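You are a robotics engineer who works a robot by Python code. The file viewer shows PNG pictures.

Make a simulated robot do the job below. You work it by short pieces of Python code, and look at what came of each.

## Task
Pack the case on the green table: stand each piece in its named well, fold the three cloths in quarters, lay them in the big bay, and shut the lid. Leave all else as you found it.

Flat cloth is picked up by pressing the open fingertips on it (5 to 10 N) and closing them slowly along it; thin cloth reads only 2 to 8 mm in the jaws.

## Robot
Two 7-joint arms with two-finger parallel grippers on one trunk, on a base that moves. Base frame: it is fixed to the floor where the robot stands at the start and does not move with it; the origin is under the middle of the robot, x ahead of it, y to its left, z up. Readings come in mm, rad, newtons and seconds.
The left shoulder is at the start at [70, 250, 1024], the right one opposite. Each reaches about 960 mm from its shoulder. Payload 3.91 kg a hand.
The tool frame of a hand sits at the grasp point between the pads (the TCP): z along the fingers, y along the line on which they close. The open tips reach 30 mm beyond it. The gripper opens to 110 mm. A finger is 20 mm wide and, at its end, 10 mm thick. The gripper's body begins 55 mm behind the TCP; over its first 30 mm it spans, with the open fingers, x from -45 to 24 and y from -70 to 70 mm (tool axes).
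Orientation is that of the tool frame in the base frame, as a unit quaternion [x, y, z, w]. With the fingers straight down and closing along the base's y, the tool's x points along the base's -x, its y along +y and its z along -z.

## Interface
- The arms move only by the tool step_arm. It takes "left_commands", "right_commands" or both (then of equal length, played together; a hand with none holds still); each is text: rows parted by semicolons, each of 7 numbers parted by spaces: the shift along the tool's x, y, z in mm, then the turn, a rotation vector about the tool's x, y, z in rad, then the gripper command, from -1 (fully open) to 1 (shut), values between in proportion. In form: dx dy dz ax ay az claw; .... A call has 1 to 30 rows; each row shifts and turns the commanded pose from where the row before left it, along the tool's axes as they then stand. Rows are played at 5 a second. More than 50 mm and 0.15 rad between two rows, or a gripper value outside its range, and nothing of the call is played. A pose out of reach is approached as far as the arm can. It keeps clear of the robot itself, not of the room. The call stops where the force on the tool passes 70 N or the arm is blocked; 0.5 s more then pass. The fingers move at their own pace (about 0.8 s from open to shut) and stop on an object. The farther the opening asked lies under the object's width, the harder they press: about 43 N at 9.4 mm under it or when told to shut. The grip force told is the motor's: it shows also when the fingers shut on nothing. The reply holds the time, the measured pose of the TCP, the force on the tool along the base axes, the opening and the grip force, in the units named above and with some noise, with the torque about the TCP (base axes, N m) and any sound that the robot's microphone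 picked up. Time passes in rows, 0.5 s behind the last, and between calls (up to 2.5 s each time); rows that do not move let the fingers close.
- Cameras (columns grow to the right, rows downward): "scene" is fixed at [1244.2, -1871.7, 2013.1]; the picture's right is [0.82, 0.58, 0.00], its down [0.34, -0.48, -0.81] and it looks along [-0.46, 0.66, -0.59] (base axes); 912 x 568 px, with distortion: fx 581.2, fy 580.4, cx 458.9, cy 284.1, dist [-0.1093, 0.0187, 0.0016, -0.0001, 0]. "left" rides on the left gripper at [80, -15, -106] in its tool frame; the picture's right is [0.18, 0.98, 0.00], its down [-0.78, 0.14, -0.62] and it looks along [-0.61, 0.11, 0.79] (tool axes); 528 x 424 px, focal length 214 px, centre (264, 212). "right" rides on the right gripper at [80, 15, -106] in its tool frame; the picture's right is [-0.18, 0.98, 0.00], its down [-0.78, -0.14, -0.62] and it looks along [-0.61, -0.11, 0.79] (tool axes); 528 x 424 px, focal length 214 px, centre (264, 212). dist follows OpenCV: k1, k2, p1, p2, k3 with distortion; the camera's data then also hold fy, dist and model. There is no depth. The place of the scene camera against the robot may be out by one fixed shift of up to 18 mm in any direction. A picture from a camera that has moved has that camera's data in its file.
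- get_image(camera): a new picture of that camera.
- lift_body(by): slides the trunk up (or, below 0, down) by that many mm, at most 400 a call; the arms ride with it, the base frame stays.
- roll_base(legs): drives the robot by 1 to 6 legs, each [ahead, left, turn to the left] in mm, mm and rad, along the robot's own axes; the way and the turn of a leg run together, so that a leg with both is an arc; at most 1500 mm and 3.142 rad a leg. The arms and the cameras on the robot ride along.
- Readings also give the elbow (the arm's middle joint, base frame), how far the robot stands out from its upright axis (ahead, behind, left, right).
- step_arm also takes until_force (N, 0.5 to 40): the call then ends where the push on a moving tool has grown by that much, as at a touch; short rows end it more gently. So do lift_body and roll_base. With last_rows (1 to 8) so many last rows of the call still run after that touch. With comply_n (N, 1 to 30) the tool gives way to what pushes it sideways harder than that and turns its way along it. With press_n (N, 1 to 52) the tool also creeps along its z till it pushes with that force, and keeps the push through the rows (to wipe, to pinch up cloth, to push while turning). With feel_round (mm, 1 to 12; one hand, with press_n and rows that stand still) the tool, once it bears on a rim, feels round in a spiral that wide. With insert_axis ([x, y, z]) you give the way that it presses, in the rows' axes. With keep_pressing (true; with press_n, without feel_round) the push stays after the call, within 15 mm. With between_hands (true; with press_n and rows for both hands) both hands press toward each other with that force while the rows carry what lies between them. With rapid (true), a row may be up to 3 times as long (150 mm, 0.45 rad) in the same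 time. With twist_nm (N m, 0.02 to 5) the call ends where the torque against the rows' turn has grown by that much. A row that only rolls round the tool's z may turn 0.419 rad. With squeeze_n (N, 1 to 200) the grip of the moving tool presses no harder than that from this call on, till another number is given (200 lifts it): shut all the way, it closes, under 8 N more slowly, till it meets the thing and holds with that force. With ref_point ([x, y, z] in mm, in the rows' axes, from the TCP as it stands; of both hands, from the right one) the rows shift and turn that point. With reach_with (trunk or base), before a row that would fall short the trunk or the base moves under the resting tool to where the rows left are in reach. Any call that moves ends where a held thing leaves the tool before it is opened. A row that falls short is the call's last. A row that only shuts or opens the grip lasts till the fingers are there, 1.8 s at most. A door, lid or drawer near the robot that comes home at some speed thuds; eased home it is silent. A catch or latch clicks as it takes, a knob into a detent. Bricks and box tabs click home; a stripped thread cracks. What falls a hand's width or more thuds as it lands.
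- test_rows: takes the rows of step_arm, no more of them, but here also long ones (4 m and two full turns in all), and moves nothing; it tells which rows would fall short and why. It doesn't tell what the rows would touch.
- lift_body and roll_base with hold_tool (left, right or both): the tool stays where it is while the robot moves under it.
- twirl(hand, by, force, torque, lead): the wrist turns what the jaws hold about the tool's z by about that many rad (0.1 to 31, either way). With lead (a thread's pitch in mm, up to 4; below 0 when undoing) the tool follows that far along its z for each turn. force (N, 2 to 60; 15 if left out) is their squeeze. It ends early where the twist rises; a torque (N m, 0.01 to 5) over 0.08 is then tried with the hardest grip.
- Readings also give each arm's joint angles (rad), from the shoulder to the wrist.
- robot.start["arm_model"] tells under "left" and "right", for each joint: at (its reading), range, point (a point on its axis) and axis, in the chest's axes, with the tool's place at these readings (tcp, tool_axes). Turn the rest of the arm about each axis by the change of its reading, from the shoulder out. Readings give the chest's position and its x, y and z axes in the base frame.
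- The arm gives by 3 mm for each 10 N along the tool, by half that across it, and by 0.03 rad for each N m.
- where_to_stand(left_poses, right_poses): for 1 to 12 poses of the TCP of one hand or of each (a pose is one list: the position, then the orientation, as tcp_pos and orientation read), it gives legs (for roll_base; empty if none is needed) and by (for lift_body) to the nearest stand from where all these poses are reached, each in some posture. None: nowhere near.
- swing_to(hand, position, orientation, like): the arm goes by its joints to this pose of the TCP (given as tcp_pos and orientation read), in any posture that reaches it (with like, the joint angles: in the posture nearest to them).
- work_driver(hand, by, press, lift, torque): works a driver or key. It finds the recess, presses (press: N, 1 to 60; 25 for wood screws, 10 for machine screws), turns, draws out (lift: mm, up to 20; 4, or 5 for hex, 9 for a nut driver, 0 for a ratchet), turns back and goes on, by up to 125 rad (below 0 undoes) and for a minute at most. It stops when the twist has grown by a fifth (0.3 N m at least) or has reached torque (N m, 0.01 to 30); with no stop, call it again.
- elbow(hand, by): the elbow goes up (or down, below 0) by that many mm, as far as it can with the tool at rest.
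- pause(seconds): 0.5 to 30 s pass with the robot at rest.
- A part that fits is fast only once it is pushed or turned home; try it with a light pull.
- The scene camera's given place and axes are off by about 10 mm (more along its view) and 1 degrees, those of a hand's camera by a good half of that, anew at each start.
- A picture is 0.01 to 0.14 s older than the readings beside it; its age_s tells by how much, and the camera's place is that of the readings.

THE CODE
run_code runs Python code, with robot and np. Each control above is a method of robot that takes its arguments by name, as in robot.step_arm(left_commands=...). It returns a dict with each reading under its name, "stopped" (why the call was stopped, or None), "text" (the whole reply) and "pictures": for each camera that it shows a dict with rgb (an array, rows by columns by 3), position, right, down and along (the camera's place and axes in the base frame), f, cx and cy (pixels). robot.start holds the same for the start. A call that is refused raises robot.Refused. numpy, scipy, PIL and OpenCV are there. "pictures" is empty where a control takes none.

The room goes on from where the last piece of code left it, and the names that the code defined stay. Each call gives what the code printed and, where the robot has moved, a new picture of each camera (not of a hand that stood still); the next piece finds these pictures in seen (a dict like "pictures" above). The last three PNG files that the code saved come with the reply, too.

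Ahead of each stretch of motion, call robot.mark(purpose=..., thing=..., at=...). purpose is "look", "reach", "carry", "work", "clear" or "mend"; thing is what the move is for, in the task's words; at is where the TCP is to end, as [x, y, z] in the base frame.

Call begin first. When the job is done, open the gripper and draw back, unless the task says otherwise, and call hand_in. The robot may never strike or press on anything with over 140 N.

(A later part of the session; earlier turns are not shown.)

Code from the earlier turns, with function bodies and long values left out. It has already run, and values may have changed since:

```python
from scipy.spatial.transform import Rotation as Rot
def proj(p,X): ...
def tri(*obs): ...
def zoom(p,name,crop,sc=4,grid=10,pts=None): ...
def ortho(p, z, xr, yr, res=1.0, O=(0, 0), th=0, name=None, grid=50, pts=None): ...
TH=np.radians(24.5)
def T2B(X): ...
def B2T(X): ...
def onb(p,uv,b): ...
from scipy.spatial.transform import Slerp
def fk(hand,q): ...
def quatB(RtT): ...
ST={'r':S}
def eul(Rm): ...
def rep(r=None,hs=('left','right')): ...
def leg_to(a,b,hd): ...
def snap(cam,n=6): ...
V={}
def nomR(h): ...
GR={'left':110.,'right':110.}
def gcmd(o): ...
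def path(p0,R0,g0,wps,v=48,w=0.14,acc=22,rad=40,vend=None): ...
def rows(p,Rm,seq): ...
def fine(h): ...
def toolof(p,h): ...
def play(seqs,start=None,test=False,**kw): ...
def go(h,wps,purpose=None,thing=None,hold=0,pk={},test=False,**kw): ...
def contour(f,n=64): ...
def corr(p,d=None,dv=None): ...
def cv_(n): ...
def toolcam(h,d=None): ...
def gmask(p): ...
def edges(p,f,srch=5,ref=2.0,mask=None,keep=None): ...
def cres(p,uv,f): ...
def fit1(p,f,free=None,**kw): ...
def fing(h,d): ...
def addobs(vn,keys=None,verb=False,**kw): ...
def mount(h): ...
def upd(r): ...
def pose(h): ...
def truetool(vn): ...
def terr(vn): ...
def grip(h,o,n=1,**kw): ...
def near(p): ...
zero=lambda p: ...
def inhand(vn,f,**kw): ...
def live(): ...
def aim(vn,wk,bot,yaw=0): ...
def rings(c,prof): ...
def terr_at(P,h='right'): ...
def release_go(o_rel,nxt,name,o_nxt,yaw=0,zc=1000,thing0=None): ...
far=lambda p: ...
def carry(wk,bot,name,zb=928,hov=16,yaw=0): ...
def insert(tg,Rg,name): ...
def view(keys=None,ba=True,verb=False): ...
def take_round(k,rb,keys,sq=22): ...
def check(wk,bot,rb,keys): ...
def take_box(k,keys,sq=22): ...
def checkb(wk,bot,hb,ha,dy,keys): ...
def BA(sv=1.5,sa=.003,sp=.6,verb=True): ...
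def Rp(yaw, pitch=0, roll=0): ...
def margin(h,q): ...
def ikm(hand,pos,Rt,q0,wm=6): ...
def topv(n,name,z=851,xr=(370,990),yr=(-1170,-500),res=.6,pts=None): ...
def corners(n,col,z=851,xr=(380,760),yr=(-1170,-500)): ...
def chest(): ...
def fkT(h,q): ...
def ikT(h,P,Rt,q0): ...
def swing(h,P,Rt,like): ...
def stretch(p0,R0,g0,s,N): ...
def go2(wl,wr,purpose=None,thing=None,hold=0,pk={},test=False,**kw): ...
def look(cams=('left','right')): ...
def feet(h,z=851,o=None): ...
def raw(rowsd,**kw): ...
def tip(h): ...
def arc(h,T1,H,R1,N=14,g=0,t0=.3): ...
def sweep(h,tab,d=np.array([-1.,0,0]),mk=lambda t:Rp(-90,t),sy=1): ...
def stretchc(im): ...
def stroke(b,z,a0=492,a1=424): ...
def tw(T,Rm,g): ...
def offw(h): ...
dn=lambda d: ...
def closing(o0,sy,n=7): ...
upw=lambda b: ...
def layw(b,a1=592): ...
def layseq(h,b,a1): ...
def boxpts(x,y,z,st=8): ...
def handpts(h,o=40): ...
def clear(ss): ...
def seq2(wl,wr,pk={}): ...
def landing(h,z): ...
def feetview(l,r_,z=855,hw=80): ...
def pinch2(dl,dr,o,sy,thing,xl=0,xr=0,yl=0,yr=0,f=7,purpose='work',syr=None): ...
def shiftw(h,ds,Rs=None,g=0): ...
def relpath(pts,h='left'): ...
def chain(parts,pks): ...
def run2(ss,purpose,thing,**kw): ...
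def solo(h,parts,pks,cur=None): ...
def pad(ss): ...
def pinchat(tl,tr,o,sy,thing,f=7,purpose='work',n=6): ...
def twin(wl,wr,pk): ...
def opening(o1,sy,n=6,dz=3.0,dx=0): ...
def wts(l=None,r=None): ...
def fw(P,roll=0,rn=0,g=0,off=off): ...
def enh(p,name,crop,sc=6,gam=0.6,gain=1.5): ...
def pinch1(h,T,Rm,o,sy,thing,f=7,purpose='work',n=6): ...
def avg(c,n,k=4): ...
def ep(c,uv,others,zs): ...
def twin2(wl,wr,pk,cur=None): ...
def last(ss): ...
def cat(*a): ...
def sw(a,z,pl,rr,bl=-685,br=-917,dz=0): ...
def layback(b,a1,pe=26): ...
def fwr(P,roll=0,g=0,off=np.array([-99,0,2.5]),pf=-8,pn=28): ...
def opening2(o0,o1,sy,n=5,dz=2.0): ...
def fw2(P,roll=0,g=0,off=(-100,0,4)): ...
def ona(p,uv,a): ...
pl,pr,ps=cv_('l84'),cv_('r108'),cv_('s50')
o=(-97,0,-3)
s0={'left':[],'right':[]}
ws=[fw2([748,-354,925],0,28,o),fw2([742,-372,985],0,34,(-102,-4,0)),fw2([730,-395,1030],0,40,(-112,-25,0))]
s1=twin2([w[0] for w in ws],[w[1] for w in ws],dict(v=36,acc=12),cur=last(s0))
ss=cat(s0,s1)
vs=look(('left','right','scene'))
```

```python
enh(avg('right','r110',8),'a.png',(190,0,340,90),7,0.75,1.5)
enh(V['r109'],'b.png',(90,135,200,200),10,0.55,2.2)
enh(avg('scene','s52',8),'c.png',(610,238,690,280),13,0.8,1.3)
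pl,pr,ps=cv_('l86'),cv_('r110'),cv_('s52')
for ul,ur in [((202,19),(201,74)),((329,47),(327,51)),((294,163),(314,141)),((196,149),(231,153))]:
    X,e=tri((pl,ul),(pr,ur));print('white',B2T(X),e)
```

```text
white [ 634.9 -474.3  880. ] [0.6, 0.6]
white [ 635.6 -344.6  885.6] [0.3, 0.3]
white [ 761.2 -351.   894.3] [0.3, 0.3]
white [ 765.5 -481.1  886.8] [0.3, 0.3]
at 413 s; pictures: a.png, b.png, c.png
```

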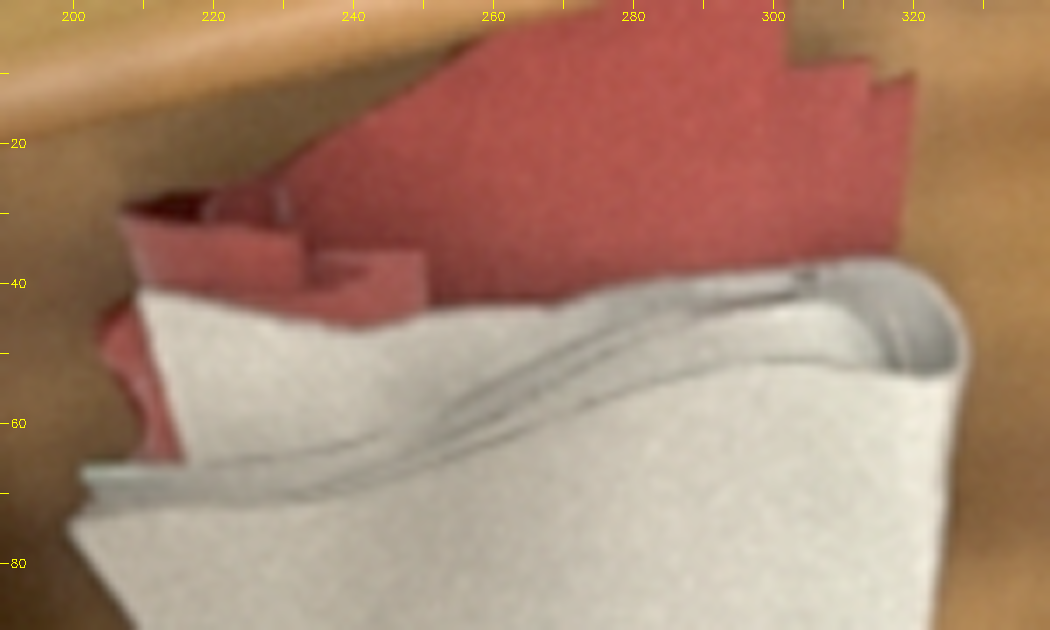

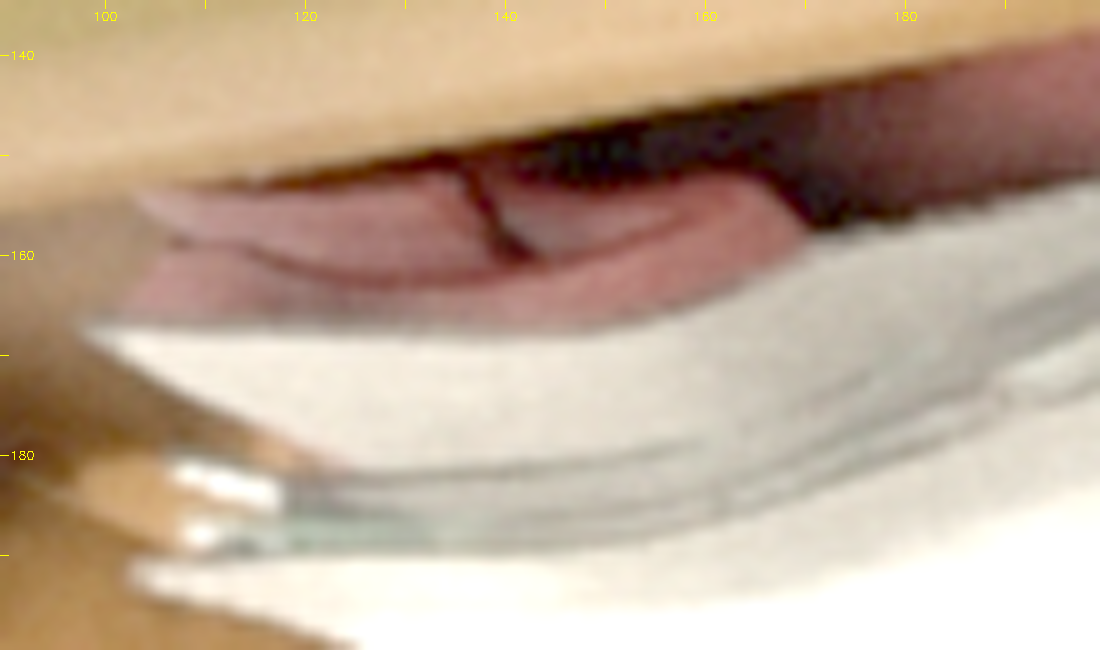

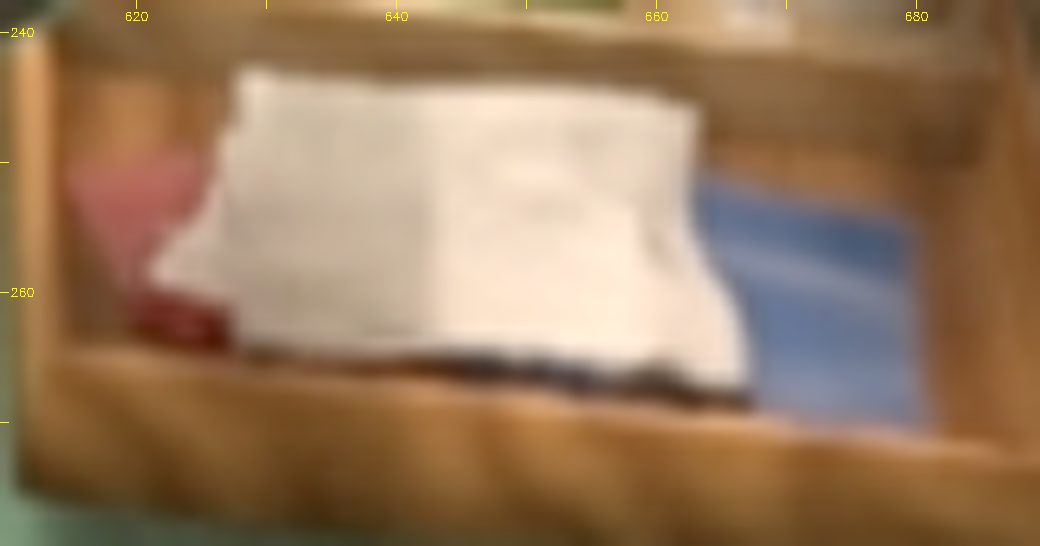

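```python
S_=avg('scene','s52',12)
enh(S_,'a.png',(700,138,762,215),13,0.8,1.3)
enh(V['r108'],'b.png',(440,290,528,380),10,0.7,1.5)
enh(avg('right','r110',6),'c.png',(400,150,528,340),5,0.7,1.5)
for nm,u,b in [('rim TR',(737,201.5),-517),('out TR',(752.5,204.5),-517),('rim BR',(699,273.5),-517),('out BR',(714.5,277),-517),('case back top R',(697,274.5),-517),('case back bot R',(694.5,285),-517),('case front top R',(611,265),-517),('case front bot R',(611,275),-517),('rim TL',(712,144.5),-57),('out TL',(725.5,147.5),-57),('rim BL',(684,208),-57)]:
    print(nm,onb(ps,u,b))
```

```text
rim TR [ 916.  -517.  1181.9]
out TR [ 965.3 -517.  1177.4]
rim BR [ 864.3 -517.   899.7]
out BR [ 918.3 -517.   892.8]
case back top R [ 858.7 -517.   894.7]
case back bot R [ 860.7 -517.   850.7]
case front top R [ 567.1 -517.   893.8]
case front bot R [ 573.5 -517.   852.5]
rim TL [ 914.5  -57.  1184.5]
out TL [ 966.5  -57.  1178.1]
rim BL [869.  -57.  906.4]
at 413 s; pictures: a.png, b.png, c.png
```

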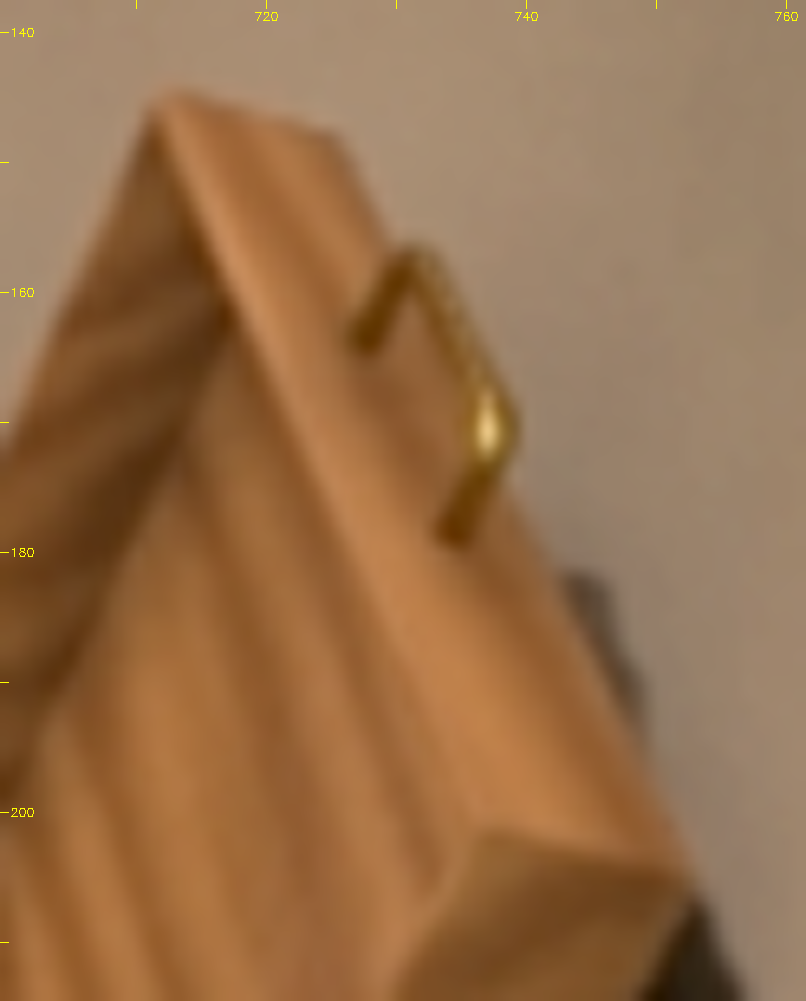

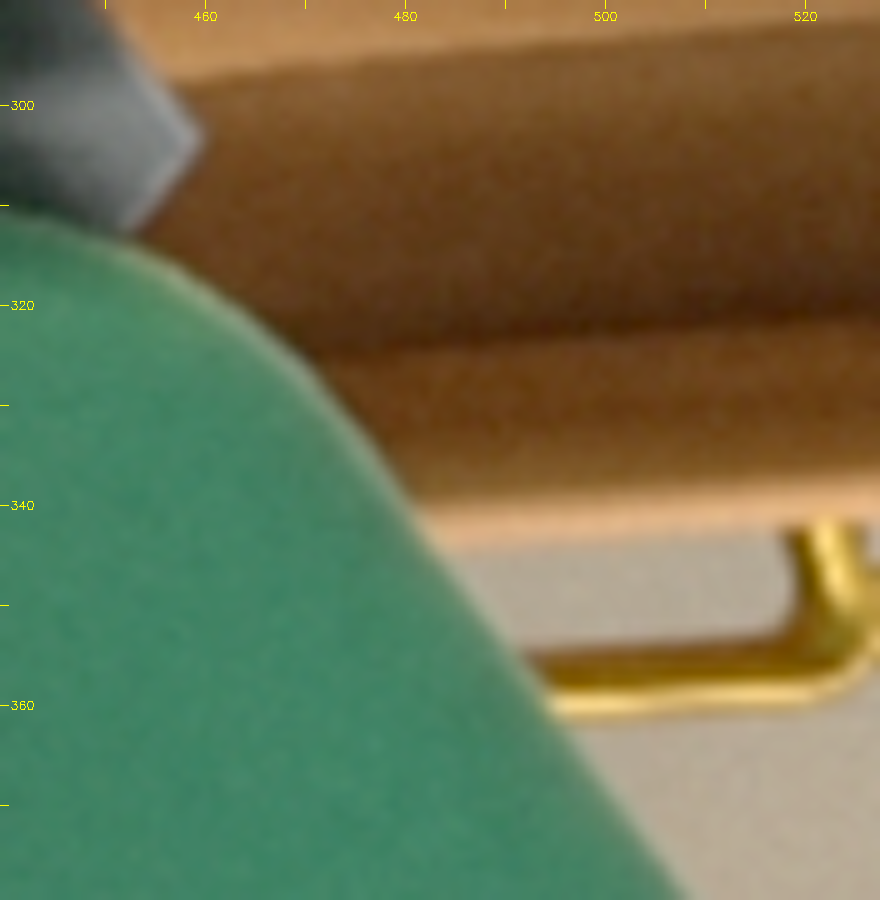

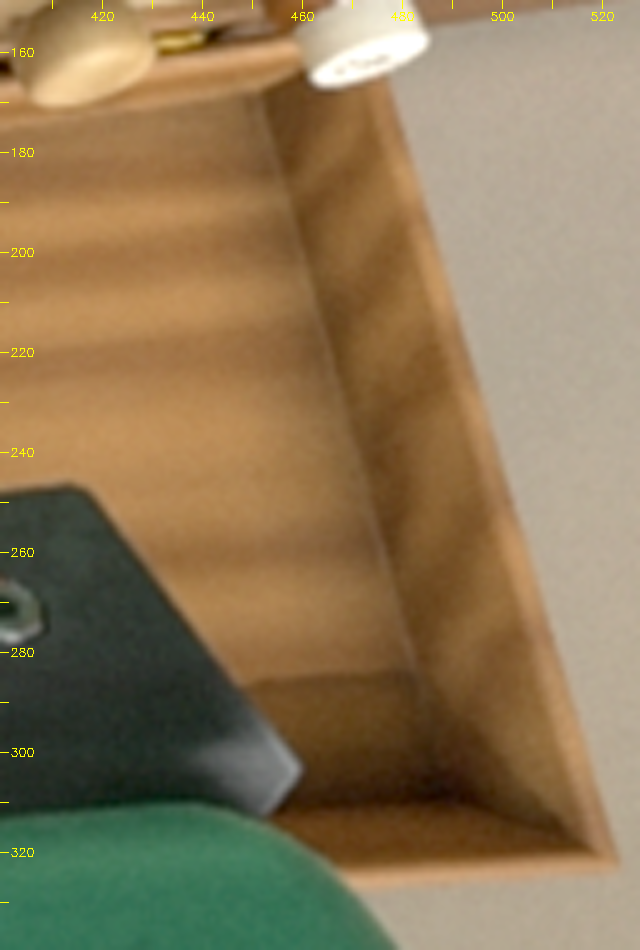

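```python
X,e=tri((cv_('r108'),(522.5,356.5)),(ps,(731.5,157.5)));print('handle L corner',B2T(X),e)
X,e=tri((cv_('r110'),(523,322.5)),(ps,(711.5,144.7)));print('rim TL',B2T(X),e)
for b in (-225,-232,-240): print(b,onb(ps,(731.5,157.5),b),onb(ps,(727.5,164),b),'|',-574-b,onb(ps,(738,171),-574-b),onb(ps,(734,179),-574-b))
# hinge barrel, right one
for a_,b_ in [(('l84',(345,238)),('r108',(351.5,173.5))),(('l81',(254,218)),('r105',(270,187))),(('l79',(369,210)),('r103',(371,160.5)))]:
    X,e=tri((cv_(a_[0]),a_[1]),(cv_(b_[0]),b_[1]));print('hinge R',B2T(X),e)
X,e=tri((cv_('l81'),(452,240.5)),(cv_('r110'),(435,157.5)));print('hinge L',B2T(X),e)
print(ST['r']['text'])
```

```text
handle L corner [ 944.8 -238.2 1213.1] [0.0, 0.0]
rim TL [ 912.1  -64.8 1184.6] [2.0, 2.0]
-225 [ 948.7 -225.  1207.9] [ 941.2 -225.  1182.2] | -349 [ 944.9 -349.  1212.5] [ 939.4 -349.  1182.4]
-232 [ 946.6 -232.  1210.7] [ 939.1 -232.  1185.1] | -342 [ 947.1 -342.  1209.5] [ 941.6 -342.  1179.3]
-240 [ 944.2 -240.  1213.9] [ 936.8 -240.  1188.4] | -334 [ 949.6 -334.  1206.1] [ 944.1 -334.  1175.8]
hinge R [ 861.8 -439.5  902.5] [1.2, 1.2]
hinge R [ 861.9 -435.1  902.6] [3.6, 3.6]
hinge R [ 862.8 -437.9  902.7] [0.5, 0.5]
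hinge L [ 868.1 -124.6  895. ] [3.3, 3.3]
time_s: 413.0
left_tcp_pos: [828.9, -56.9, 1060.0]
left_orientation: [-0.211, 0.977, -0.007, -0.023]
left_contact_force: [-1.0, -1.1, -0.1]
left_moment: [0.14, -0.11, 0.01]
left_opening: 39.9
left_finger_force: 0.1
left_joint angles: [2.014, 0.471, -1.733, 1.18, 1.95, -1.791, 0.71]
left_elbow: [479.1, 25.1, 1177.0]
right_tcp_pos: [722.3, -132.7, 1055.2]
right_orientation: [-0.203, 0.94, 0.059, 0.268]
right_contact_force: [0.6, -0.2, 0.2]
right_moment: [0.03, 0.05, 0.03]
right_opening: 40.5
right_finger_force: 0.0
right_joint angles: [2.044, -0.073, -1.569, 1.471, -1.66, 1.571, -1.592]
right_elbow: [756.8, -525.2, 1205.0]
left joints allow a turn about the tool's z of: [3.665, -2.618]
right joints allow a turn about the tool's z of: [4.712, -1.396]
trunk travel left (down, up): [-459.0, 481.0]
robot x, y, heading: [287.9, -518.0, 0.439]
stands out: [750.0, 290.0, 500.0, 310.0]
chest position: [291.8, -516.6, 1023.5]
chest axes: [[0.9081, 0.4188, -0.0044], [-0.4188, 0.9081, -0.0013], [0.0035, 0.003, 1.0]]
at 413 s; pictures: none, as the robot has not moved
```

```python
HG=np.array([863.,898.]);BAR=np.array([946.,1211.]);bH=-288
def barat(phi,BAR=None,HG_=None):
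    B_=globals()['BAR'] if BAR is None else BAR;H_=HG if HG_ is None else HG_
    v=B_-H_;d=np.radians(100-phi);c,s=np.cos(d),np.sin(d)
    w=np.array([c*v[0]-s*v[1],s*v[0]+c*v[1]])+H_
    return np.array([w[0],bH,w[1]])
print(barat(100),barat(50),barat(0))
q0=ST['r']['left_joint angles']
for yaw in (90,-90):
    q=np.array(q0,float);q[6]+=np.radians(-yaw)
    print('yaw',yaw)
    for phi,pt in [(100,52),(80,52),(60,50),(40,46),(20,40),(0,35)]:
        Rm=Rp(yaw,pt,0);P=barat(phi)-Rm[:,2]*15
        o=ikT('left',P,Rm,q);print(phi,o)
        q=np.array(o[0]) if isinstance(o,tuple) else np.array(o)
print([j['range'] for j in robot.start['arm_model']['left']['joints']] if 'joints' in robot.start['arm_model']['left'] else robot.start['arm_model']['left'])
```

```text
[ 946. -288. 1211.] [ 676.6 -288.  1162.8] [ 540.3 -288.   925.4]
yaw 90
100 (array([ 2.4,  0.4, -2.6,  1.3,  0.9, -0.4, -3. ]), np.float64(146.884140001511))
80 (array([ 2.6,  0.5, -2.6,  1.7,  1. , -0.6, -3. ]), np.float64(132.52633639983964))
60 (array([ 2.8,  0.6, -2.6,  2. ,  1.1, -0.7, -3. ]), np.float64(119.79764717053166))
40 (array([ 2.9,  0.7, -2.6,  2.2,  1.2, -0.9, -3. ]), np.float64(103.56090046737071))
20 (array([ 2.8,  0.8, -2.6,  2.4,  1.2, -1. , -3. ]), np.float64(82.6279968164433))
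0 (array([ 2.6,  0.9, -2.6,  2.5,  1.1, -1. , -3. ]), np.float64(56.33626341671173))
yaw -90
100 (array([ 2.1,  0.4, -1.8,  0.7,  1.6, -1.1, -1.3]), np.float64(0.007686796639854405))
80 (array([ 2.2,  0.7, -1.8,  1.3,  1.5, -1.1, -0.9]), np.float64(0.0013884368475420713))
60 (array([ 2.3,  0.9, -1.8,  1.7,  1.5, -1.3, -0.7]), np.float64(0.0007239708642322457))
40 (array([ 2.4,  1.1, -1.8,  2. ,  1.5, -1.3, -0.6]), np.float64(0.0005423905765200088))
20 (array([ 2.3,  1.2, -1.9,  2.3,  1.4, -1.4, -0.5]), np.float64(0.031337556235970204))
0 (array([ 2.2,  1.3, -2. ,  2.4,  1.2, -1.3, -0.4]), np.float64(0.04633398189470227))
{'at': [-0.39095, 2.34852, 0.82292, 1.63625, 2.30767, -1.74306, 0.60877], 'range': [[-1.15192, 2.96706], [-0.40143, 2.56563], [-2.56563, 2.56563], [0.03491, 2.51327], [-2.86234, 2.86234], [-2.00713, 2.00713], [-3.00197, 3.00197]], 'point': [[67.1, 173.8, 0.6], [67.1, 249.4, 0.7], [99.0, 334.8, 78.7], [189.9, 523.9, 265.2], [291.9, 471.1, 300.1], [495.2, 330.2, 346.1], [495.9, 330.0, 291.1]], 'axis': [[0.0, -1.0, -0.0006], [0.9256, 0.0002, -0.3785], [-0.2656, -0.7121, -0.65], [0.4953, 0.4776, -0.7257], [-0.808, 0.5601, -0.1828], [-0.5692, -0.8222, -0.0036], [-0.0116, 0.0036, 0.9999]], 'slides': [False, False, False, False, False, False, False], 'tcp': [497.4, 329.5, 156.1], 'tool_axes': [[-0.9999, -0.0033, -0.0116], [-0.0033, 1.0, -0.0037], [0.0116, -0.0036, -0.9999]]}
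at 413 s; pictures: none, as the robot has not moved
```

```python
R0_=Rp(-90,50,0);d0=R0_[:,2];B0=barat(100)
Rmid=Slerp([0,1],Rot.from_matrix(np.array([pose('left')[1],R0_])))(0.5).as_matrix()
wl=[tw([790,-340,1165],Rmid,34),tw(B0-d0*50,R0_,30)]
wr=[tw([540,-600,1055],Rp(0,26,0),45),tw([480,-760,1050],Rp(0,20,0),50)]
ss={h:path(*pose(h),GR[h],w,v=48,acc=18,rad=60) for h,w in (('left',wl),('right',wr))};N=max(len(s) for s in ss.values())
ss={h:s+[s[-1]]*(N-len(s)) for h,s in ss.items()}
print(N,clear(ss));play(ss,test=True)
print(np.round([p+Rm[:,2]*30 for p,Rm,g in ss['left']]))
```

```text
15 [ 39  51  77 129 175 224 278 329 361 383 396 410 428 441 446]
every row is in reach
[[ 733. -392. 1037.]
 [ 740. -385. 1053.]
 [ 749. -376. 1073.]
 [ 758. -368. 1094.]
 [ 768. -359. 1115.]
 [ 778. -351. 1134.]
 [ 791. -342. 1153.]
 [ 805. -334. 1169.]
 [ 821. -326. 1183.]
 [ 838. -318. 1196.]
 [ 856. -310. 1208.]
 [ 874. -302. 1220.]
 [ 892. -295. 1232.]
 [ 903. -290. 1240.]
 [ 908. -288. 1243.]]
at 413 s; pictures: scene
```

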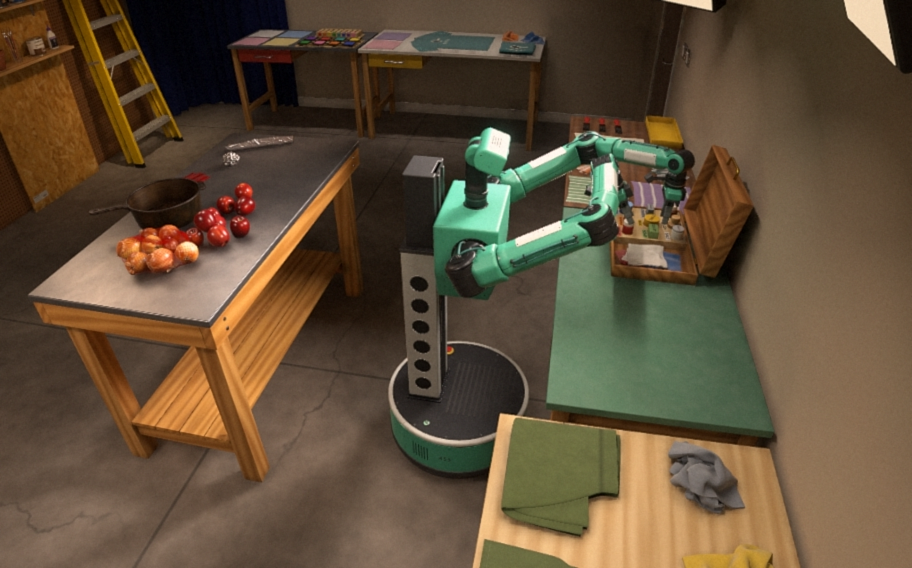

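```python
robot.mark(purpose='reach',thing='lid',at=[float(x) for x in T2B(ss['left'][-1][0])])
r=play(ss);rep(r);print(tip('left'))
vs=look(('left','right','scene'));print(vs)
pl=cv_(vs[0])
pts=np.array([T2B([BAR[0],b,BAR[1]]) for b in np.linspace(-238,-338,11)])
zoom(pl,'a.png',(140,40,400,260),4,10,pts=proj(pl,pts))
enh(V[vs[2]],'b.png',(660,100,770,220),8,0.8,1.2)
```

```text
t 417.1 stopped: None
  left [ 885.8 -289.  1262.3] [-90.    0.2  49.5] F [-0.9  0.1 -0.2] open 31.0 grip 0.1 q [2.14, 0.46, -1.66, 0.82, 1.52, -1.22, -1.19]
  right [ 468.8 -760.  1077.3] [-0.2 20.   0. ] F [-0.3  0.1  0. ] open 49.4 grip 0.1 q [2.09, 0.81, -1.38, 2.23, -1.28, 1.75, -1.68]
  > left joints allow a turn about the tool's z of: [1.745, -4.189]
  > right joints allow a turn about the tool's z of: [4.887, -1.222]
[ 908.7 -289.1 1242.8]
['l87', 'r111', 's53']
at 417 s; pictures: scene, right, left, a.png, b.png
```

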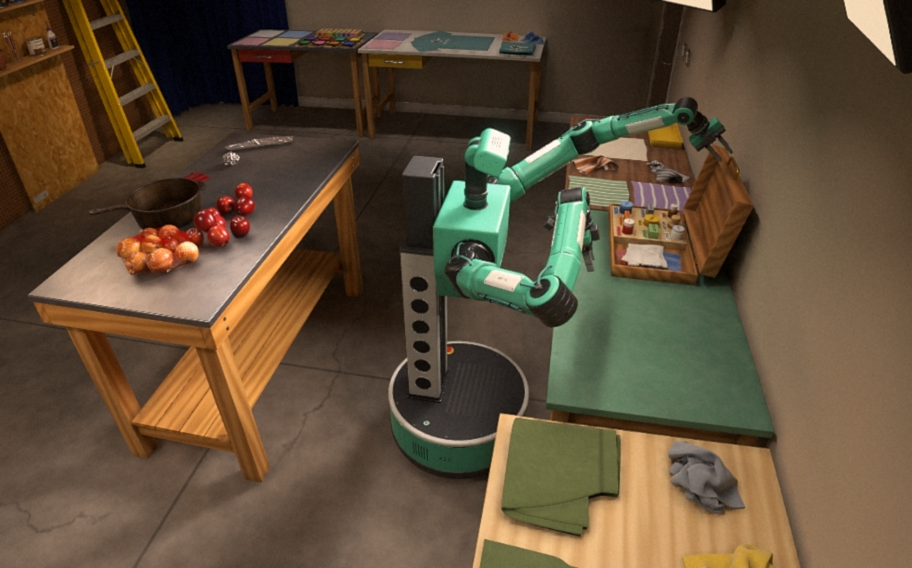

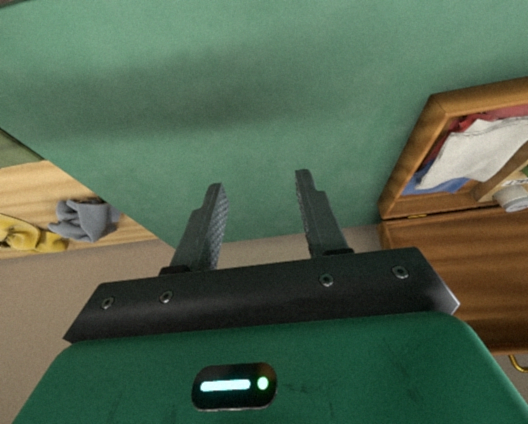

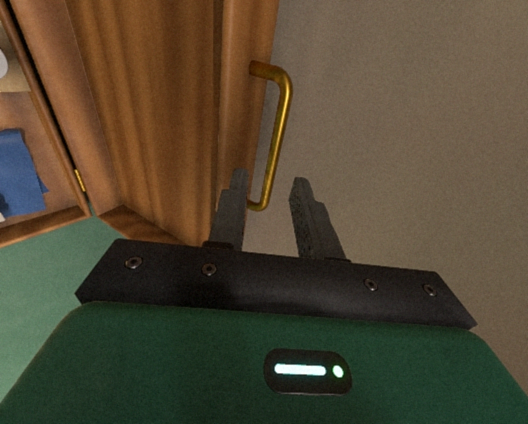

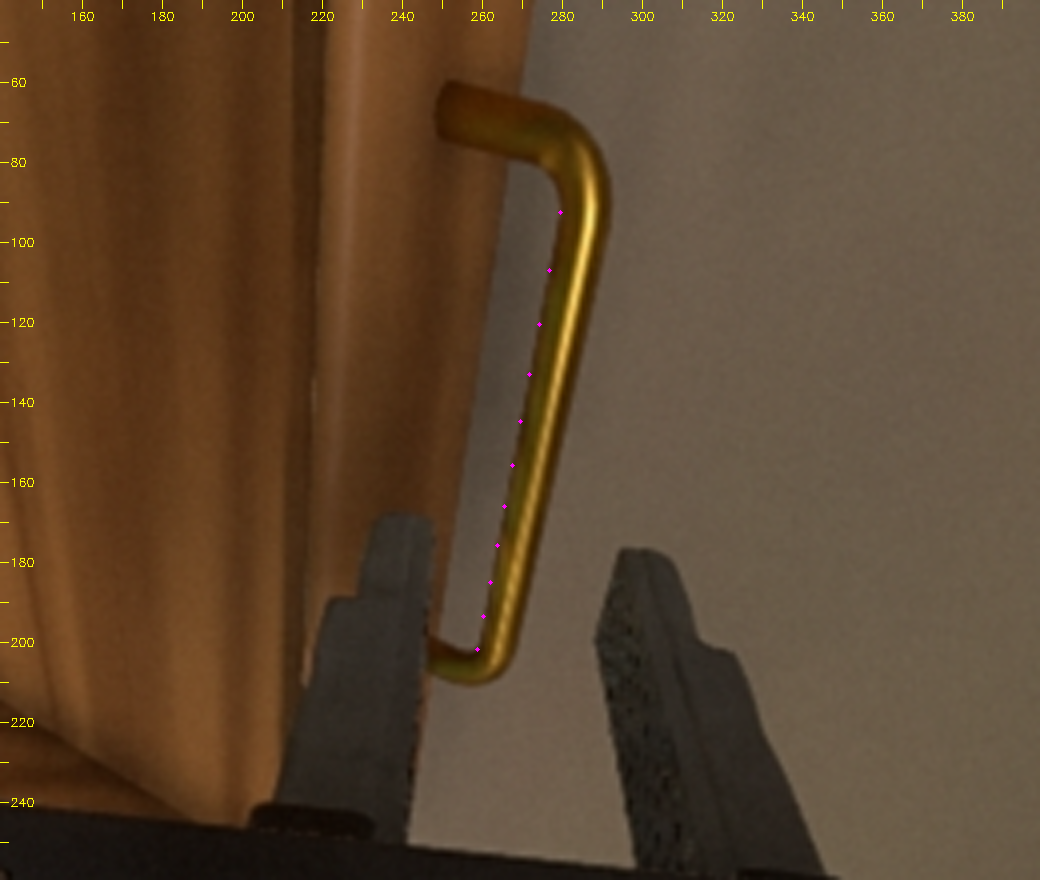

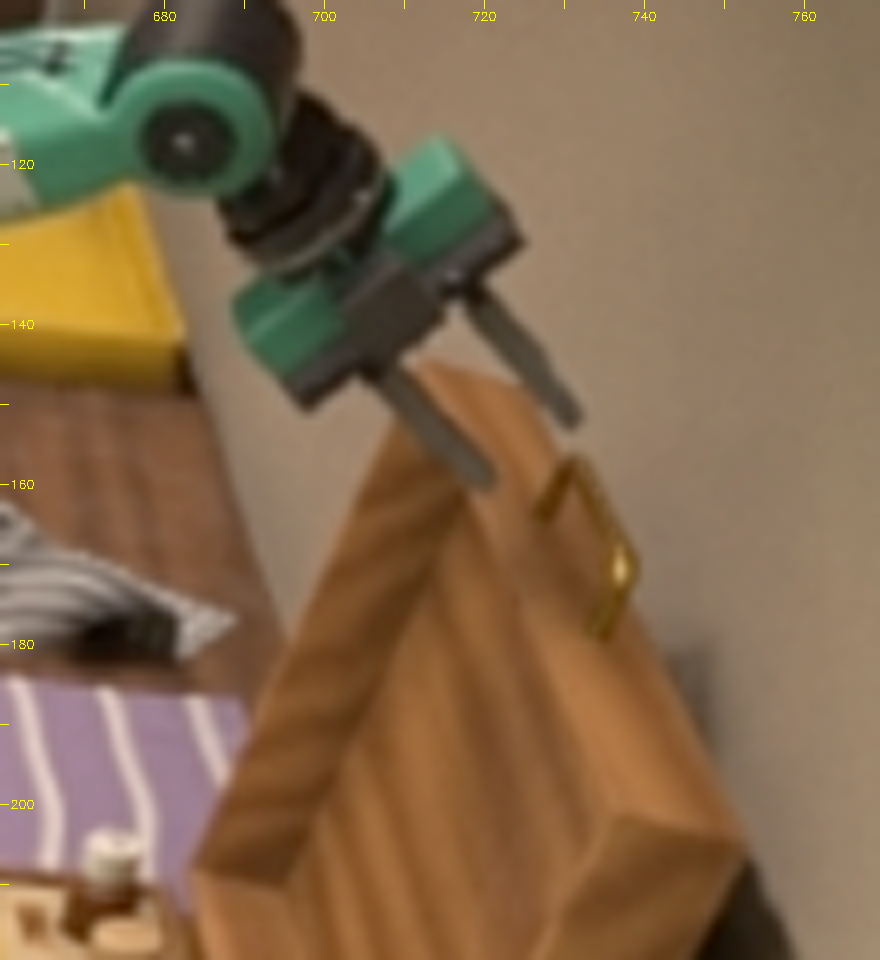

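```python
ps=cv_('s53');p0,R0c=pose('left')
for ul,us in [((286,73),(731.5,157)),((262.5,207),(738,171)),((252,66.5),(727.5,164))]:
    X,e=tri((pl,ul),(ps,us));Xt=B2T(X);print(Xt,e,'tool',R0c.T@(Xt-p0))
X,e=tri((pl,(286,73)),(cv_('r108'),(523,357)));print(B2T(X),e)
# finger tip corners in this view, to check the camera against the fingers
o_=ST['r']['left_opening']/2
tp=np.array([T2B(p0+R0c@np.array([x,y,30])) for x in (10,) for y in (-o_-10,-o_,o_,o_+10)])
print(proj(pl,tp))
```

```text
[ 948.5 -225.5 1210.6] [0.8, 0.8] tool [63.7  1.5 81.1]
[ 947.8 -344.4 1212.5] [2.4, 2.4] tool [-55.3   2.2  79.5]
[ 941.4 -226.5 1183.6] [1.1, 1.1] tool [ 62.8 -23.6  93.2]
[ 951.2 -228.7 1213.5] [4.6, 4.6]
[[233.9 167.2]
 [248.9 169.4]
 [293.9 176. ]
 [307.9 178. ]]
at 417 s; pictures: none, as the robot has not moved
```

```python
BAR=np.array([948.,1211.5]);bH=-287;DEP=13
def lidpose(phi,g=0,dy=0):
    pt=np.interp(phi,[0,20,45,70,100],[28,34,44,50,50]);Rm=Rp(-90,pt,0)
    return tw(barat(phi)+Rm[:,2]*DEP+Rm[:,1]*dy,Rm,g)
p1,R1,_=lidpose(100,23,1.5)
s=path(*pose('left'),GR['left'],[(p1-R1[:,2]*28,R1,23),(p1,R1,23)],v=24,acc=10,vend=5)
robot.mark(purpose='reach',thing='lid',at=[float(x) for x in T2B(p1)])
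r=play({'left':s+[s[-1]]});rep(r,('left',))
print(enh(V[look(('left',))[0]],'a.png',(170,40,370,260),4,0.7,1.5))
if np.linalg.norm(r['left_contact_force'])<5:
    r=play({'left':[lidpose(100,0,0)]*5},squeeze_n=20);rep(r,('left',))
vs=look(('left','scene'));print(vs)
enh(V[vs[0]],'b.png',(170,40,370,260),4,0.7,1.5)
```

```text
t 418.5 stopped: None
  left [ 936.5 -287.6 1223.1] [-90.1  -0.4  50.1] F [-1.  -0.3 -0.5] open 23.0 grip 0.1 q [2.04, 0.36, -1.63, 0.61, 1.51, -1.14, -1.3]
  > left joints allow a turn about the tool's z of: [1.571, -4.189]
None
t 420.2 stopped: None
  left [ 934.4 -285.8 1225. ] [-90.2   0.   50.3] F [2.2 0.4 4.5] open 9.9 grip 21.7 q [2.04, 0.37, -1.62, 0.63, 1.51, -1.14, -1.3]
  > left joints allow a turn about the tool's z of: [1.571, -4.189]
['l89', 's54']
at 420 s; pictures: scene, left, a.png, b.png
```

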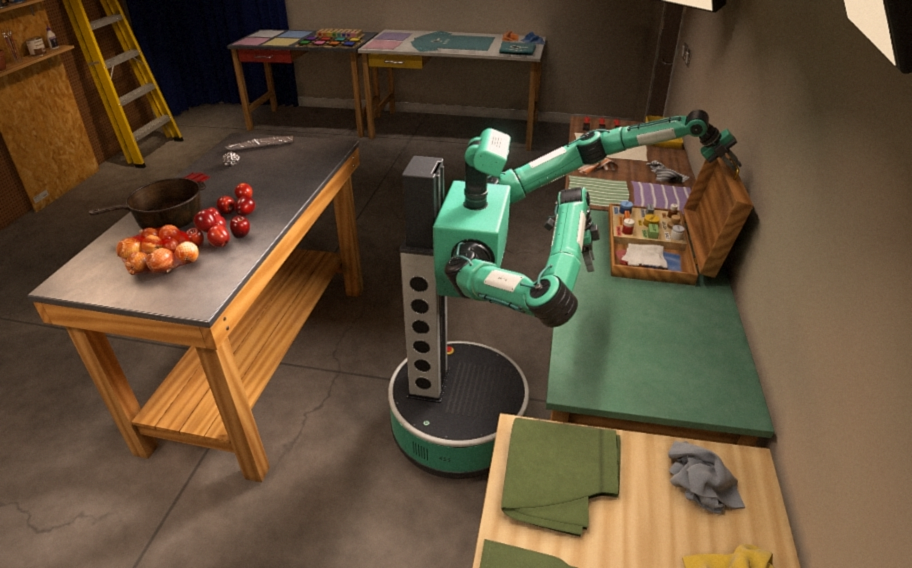

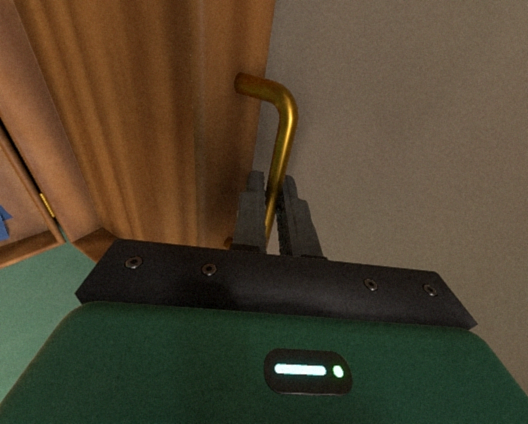

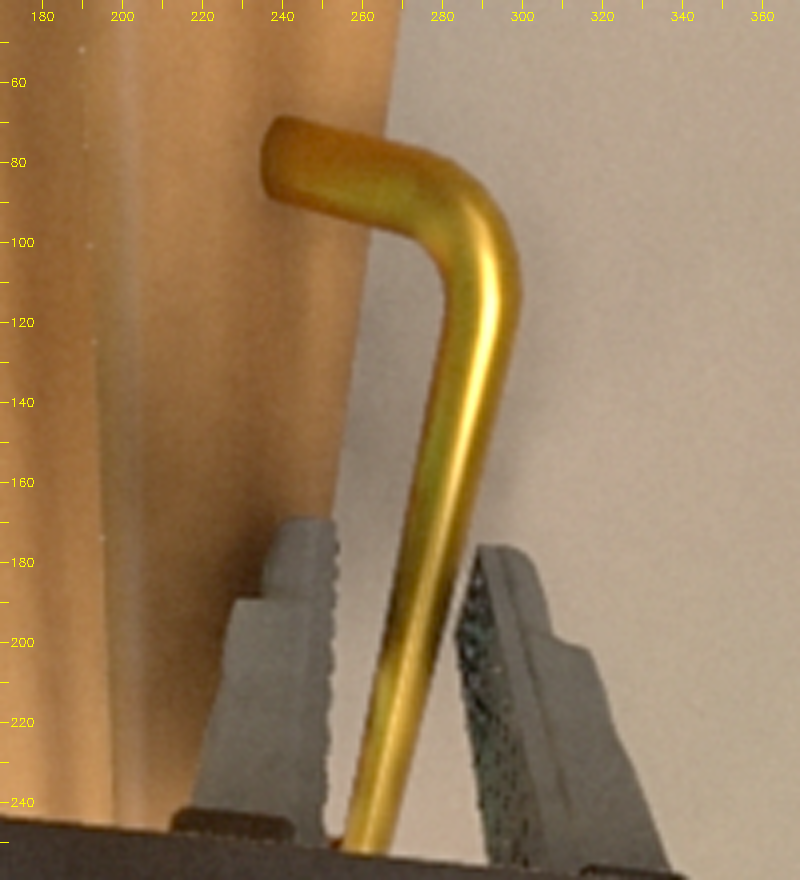

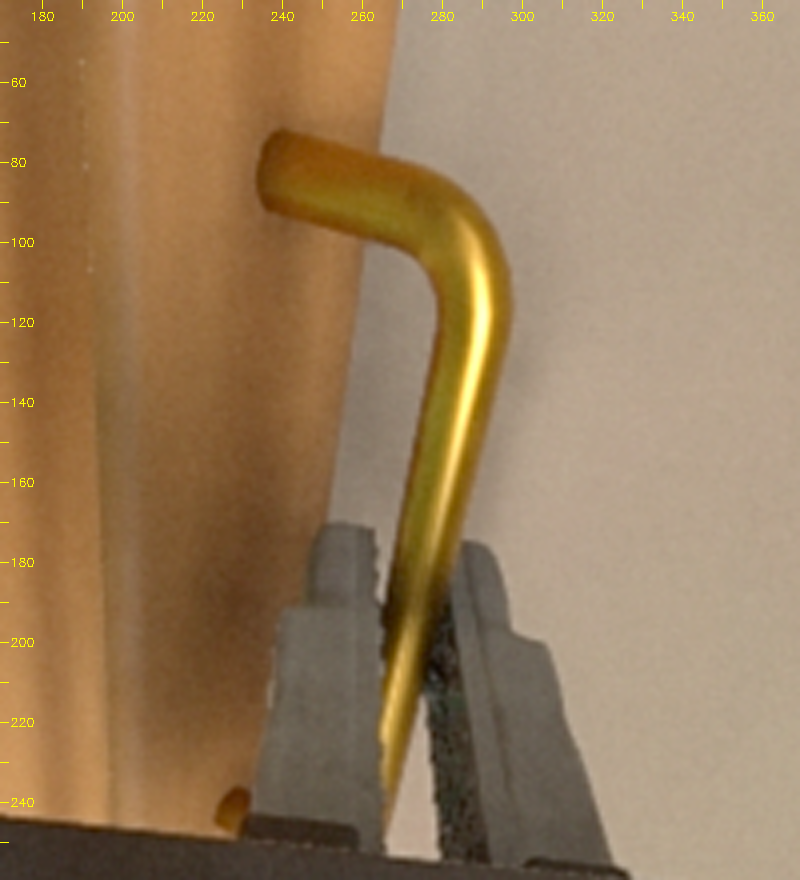

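```python
p0,R0c=pose('left');Bc=p0+R0c[:,2]*(30-DEP);BAR=np.array([Bc[0],Bc[2]+0.5]);HG=np.array([863.,900.]);bH=Bc[1];print(BAR,barat(0))
s=[lidpose(f) for f in (99.3,98.5,97.7,96.9,96.1,95.3,94.5,93.7,93)]
robot.mark(purpose='work',thing='lid',at=[float(x) for x in T2B(lidpose(0)[0])])
play({'left':s+[lidpose(f) for f in np.linspace(88,0,20)]},test=True)
r=play({'left':s},until_force=16);rep(r,('left',))
vs=look(('left','scene'));print(vs)
enh(V[vs[0]],'a.png',(170,40,370,260),4,0.7,1.5)
enh(V[vs[1]],'b.png',(600,110,770,300),5,0.8,1.2)
```

```text
[ 947.5 1214.7] [ 538.5 -285.8  928.6]
every row is in reach
t 422.4 stopped: None
  left [ 895.4 -285.9 1233. ] [-90.1  -0.   50.1] F [0.6 1.9 3.8] open 9.9 grip 21.1 q [2.1, 0.49, -1.67, 0.88, 1.5, -1.17, -1.16]
  > left joints allow a turn about the tool's z of: [1.745, -4.189]
['l90', 's55']
at 422 s; pictures: scene, left, a.png, b.png
```

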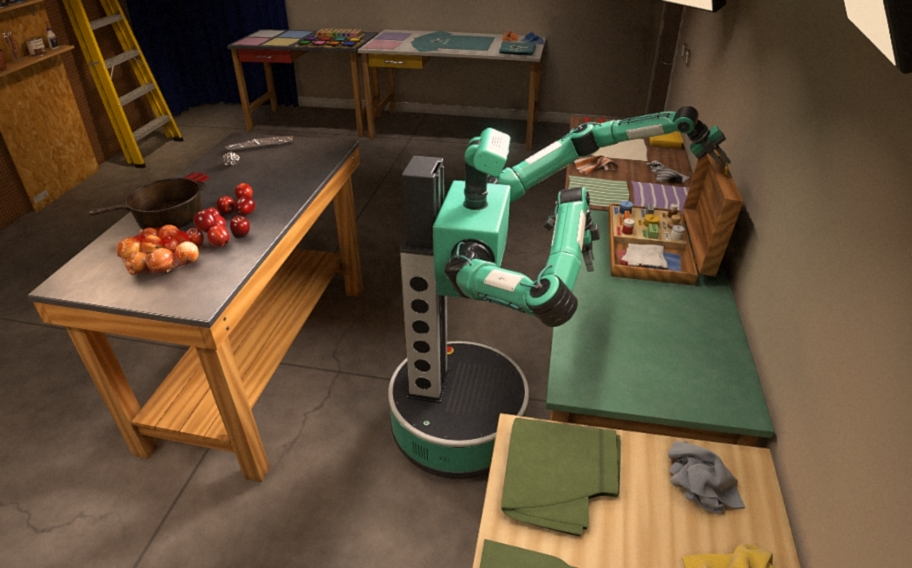

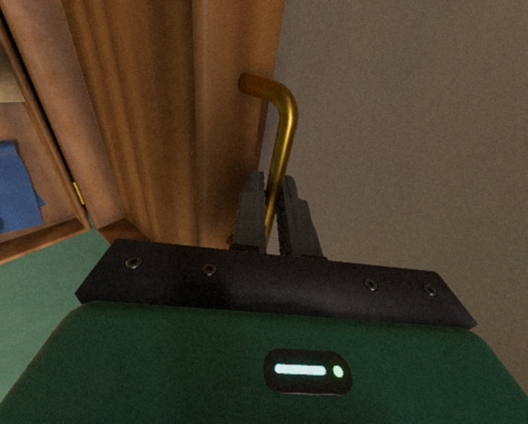

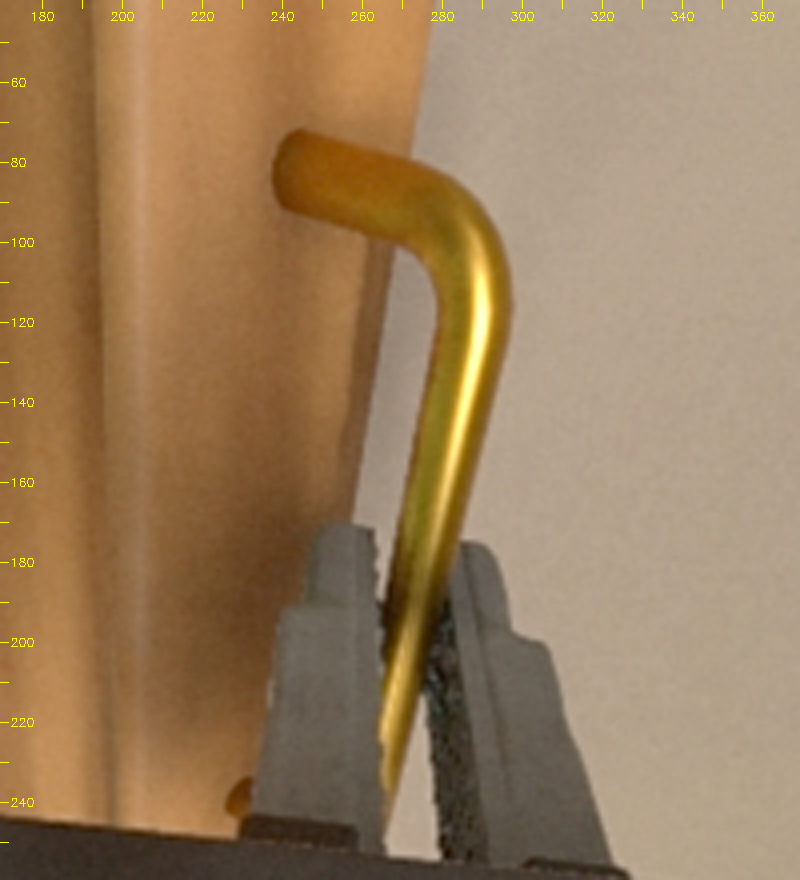

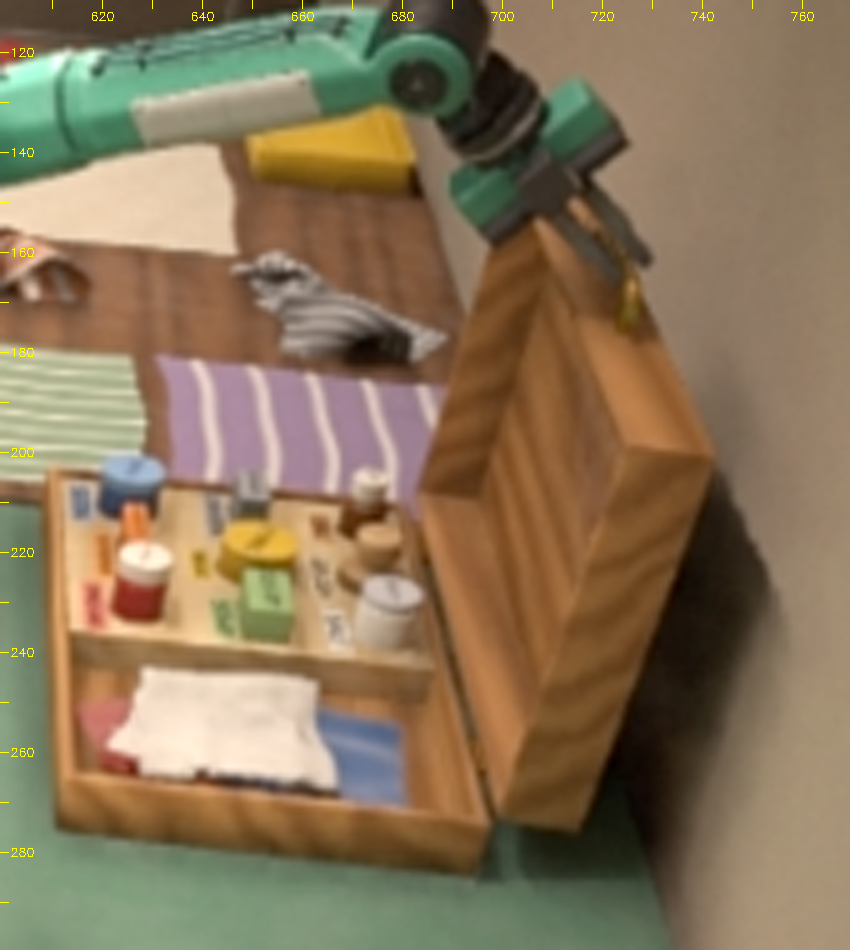

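```python
fs=[91.5,88.5,84.5,80,75.5,71,66.5,62,57.5,53,48.5,44.5,41.5,40]
r=play({'left':[lidpose(f) for f in fs]});rep(r,('left',));print(lidpose(40)[0])
vs=look(('left','scene'));print(vs)
enh(V[vs[0]],'a.png',(170,40,370,260),4,0.7,1.5)
enh(V[vs[1]],'b.png',(580,110,750,300),5,0.8,1.2)
```

```text
t 425.4 stopped: None
  left [ 620.5 -287.1 1141.8] [-89.7   0.2  41.9] F [-0.1 -1.7 -4.3] open 9.9 grip 21.7 q [2.27, 1.04, -1.68, 1.97, 1.5, -1.45, -0.63]
  > left joints allow a turn about the tool's z of: [2.269, -3.665]
[ 621.4 -285.8 1143.1]
['l91', 's56']
at 425 s; pictures: scene, left, a.png, b.png
```

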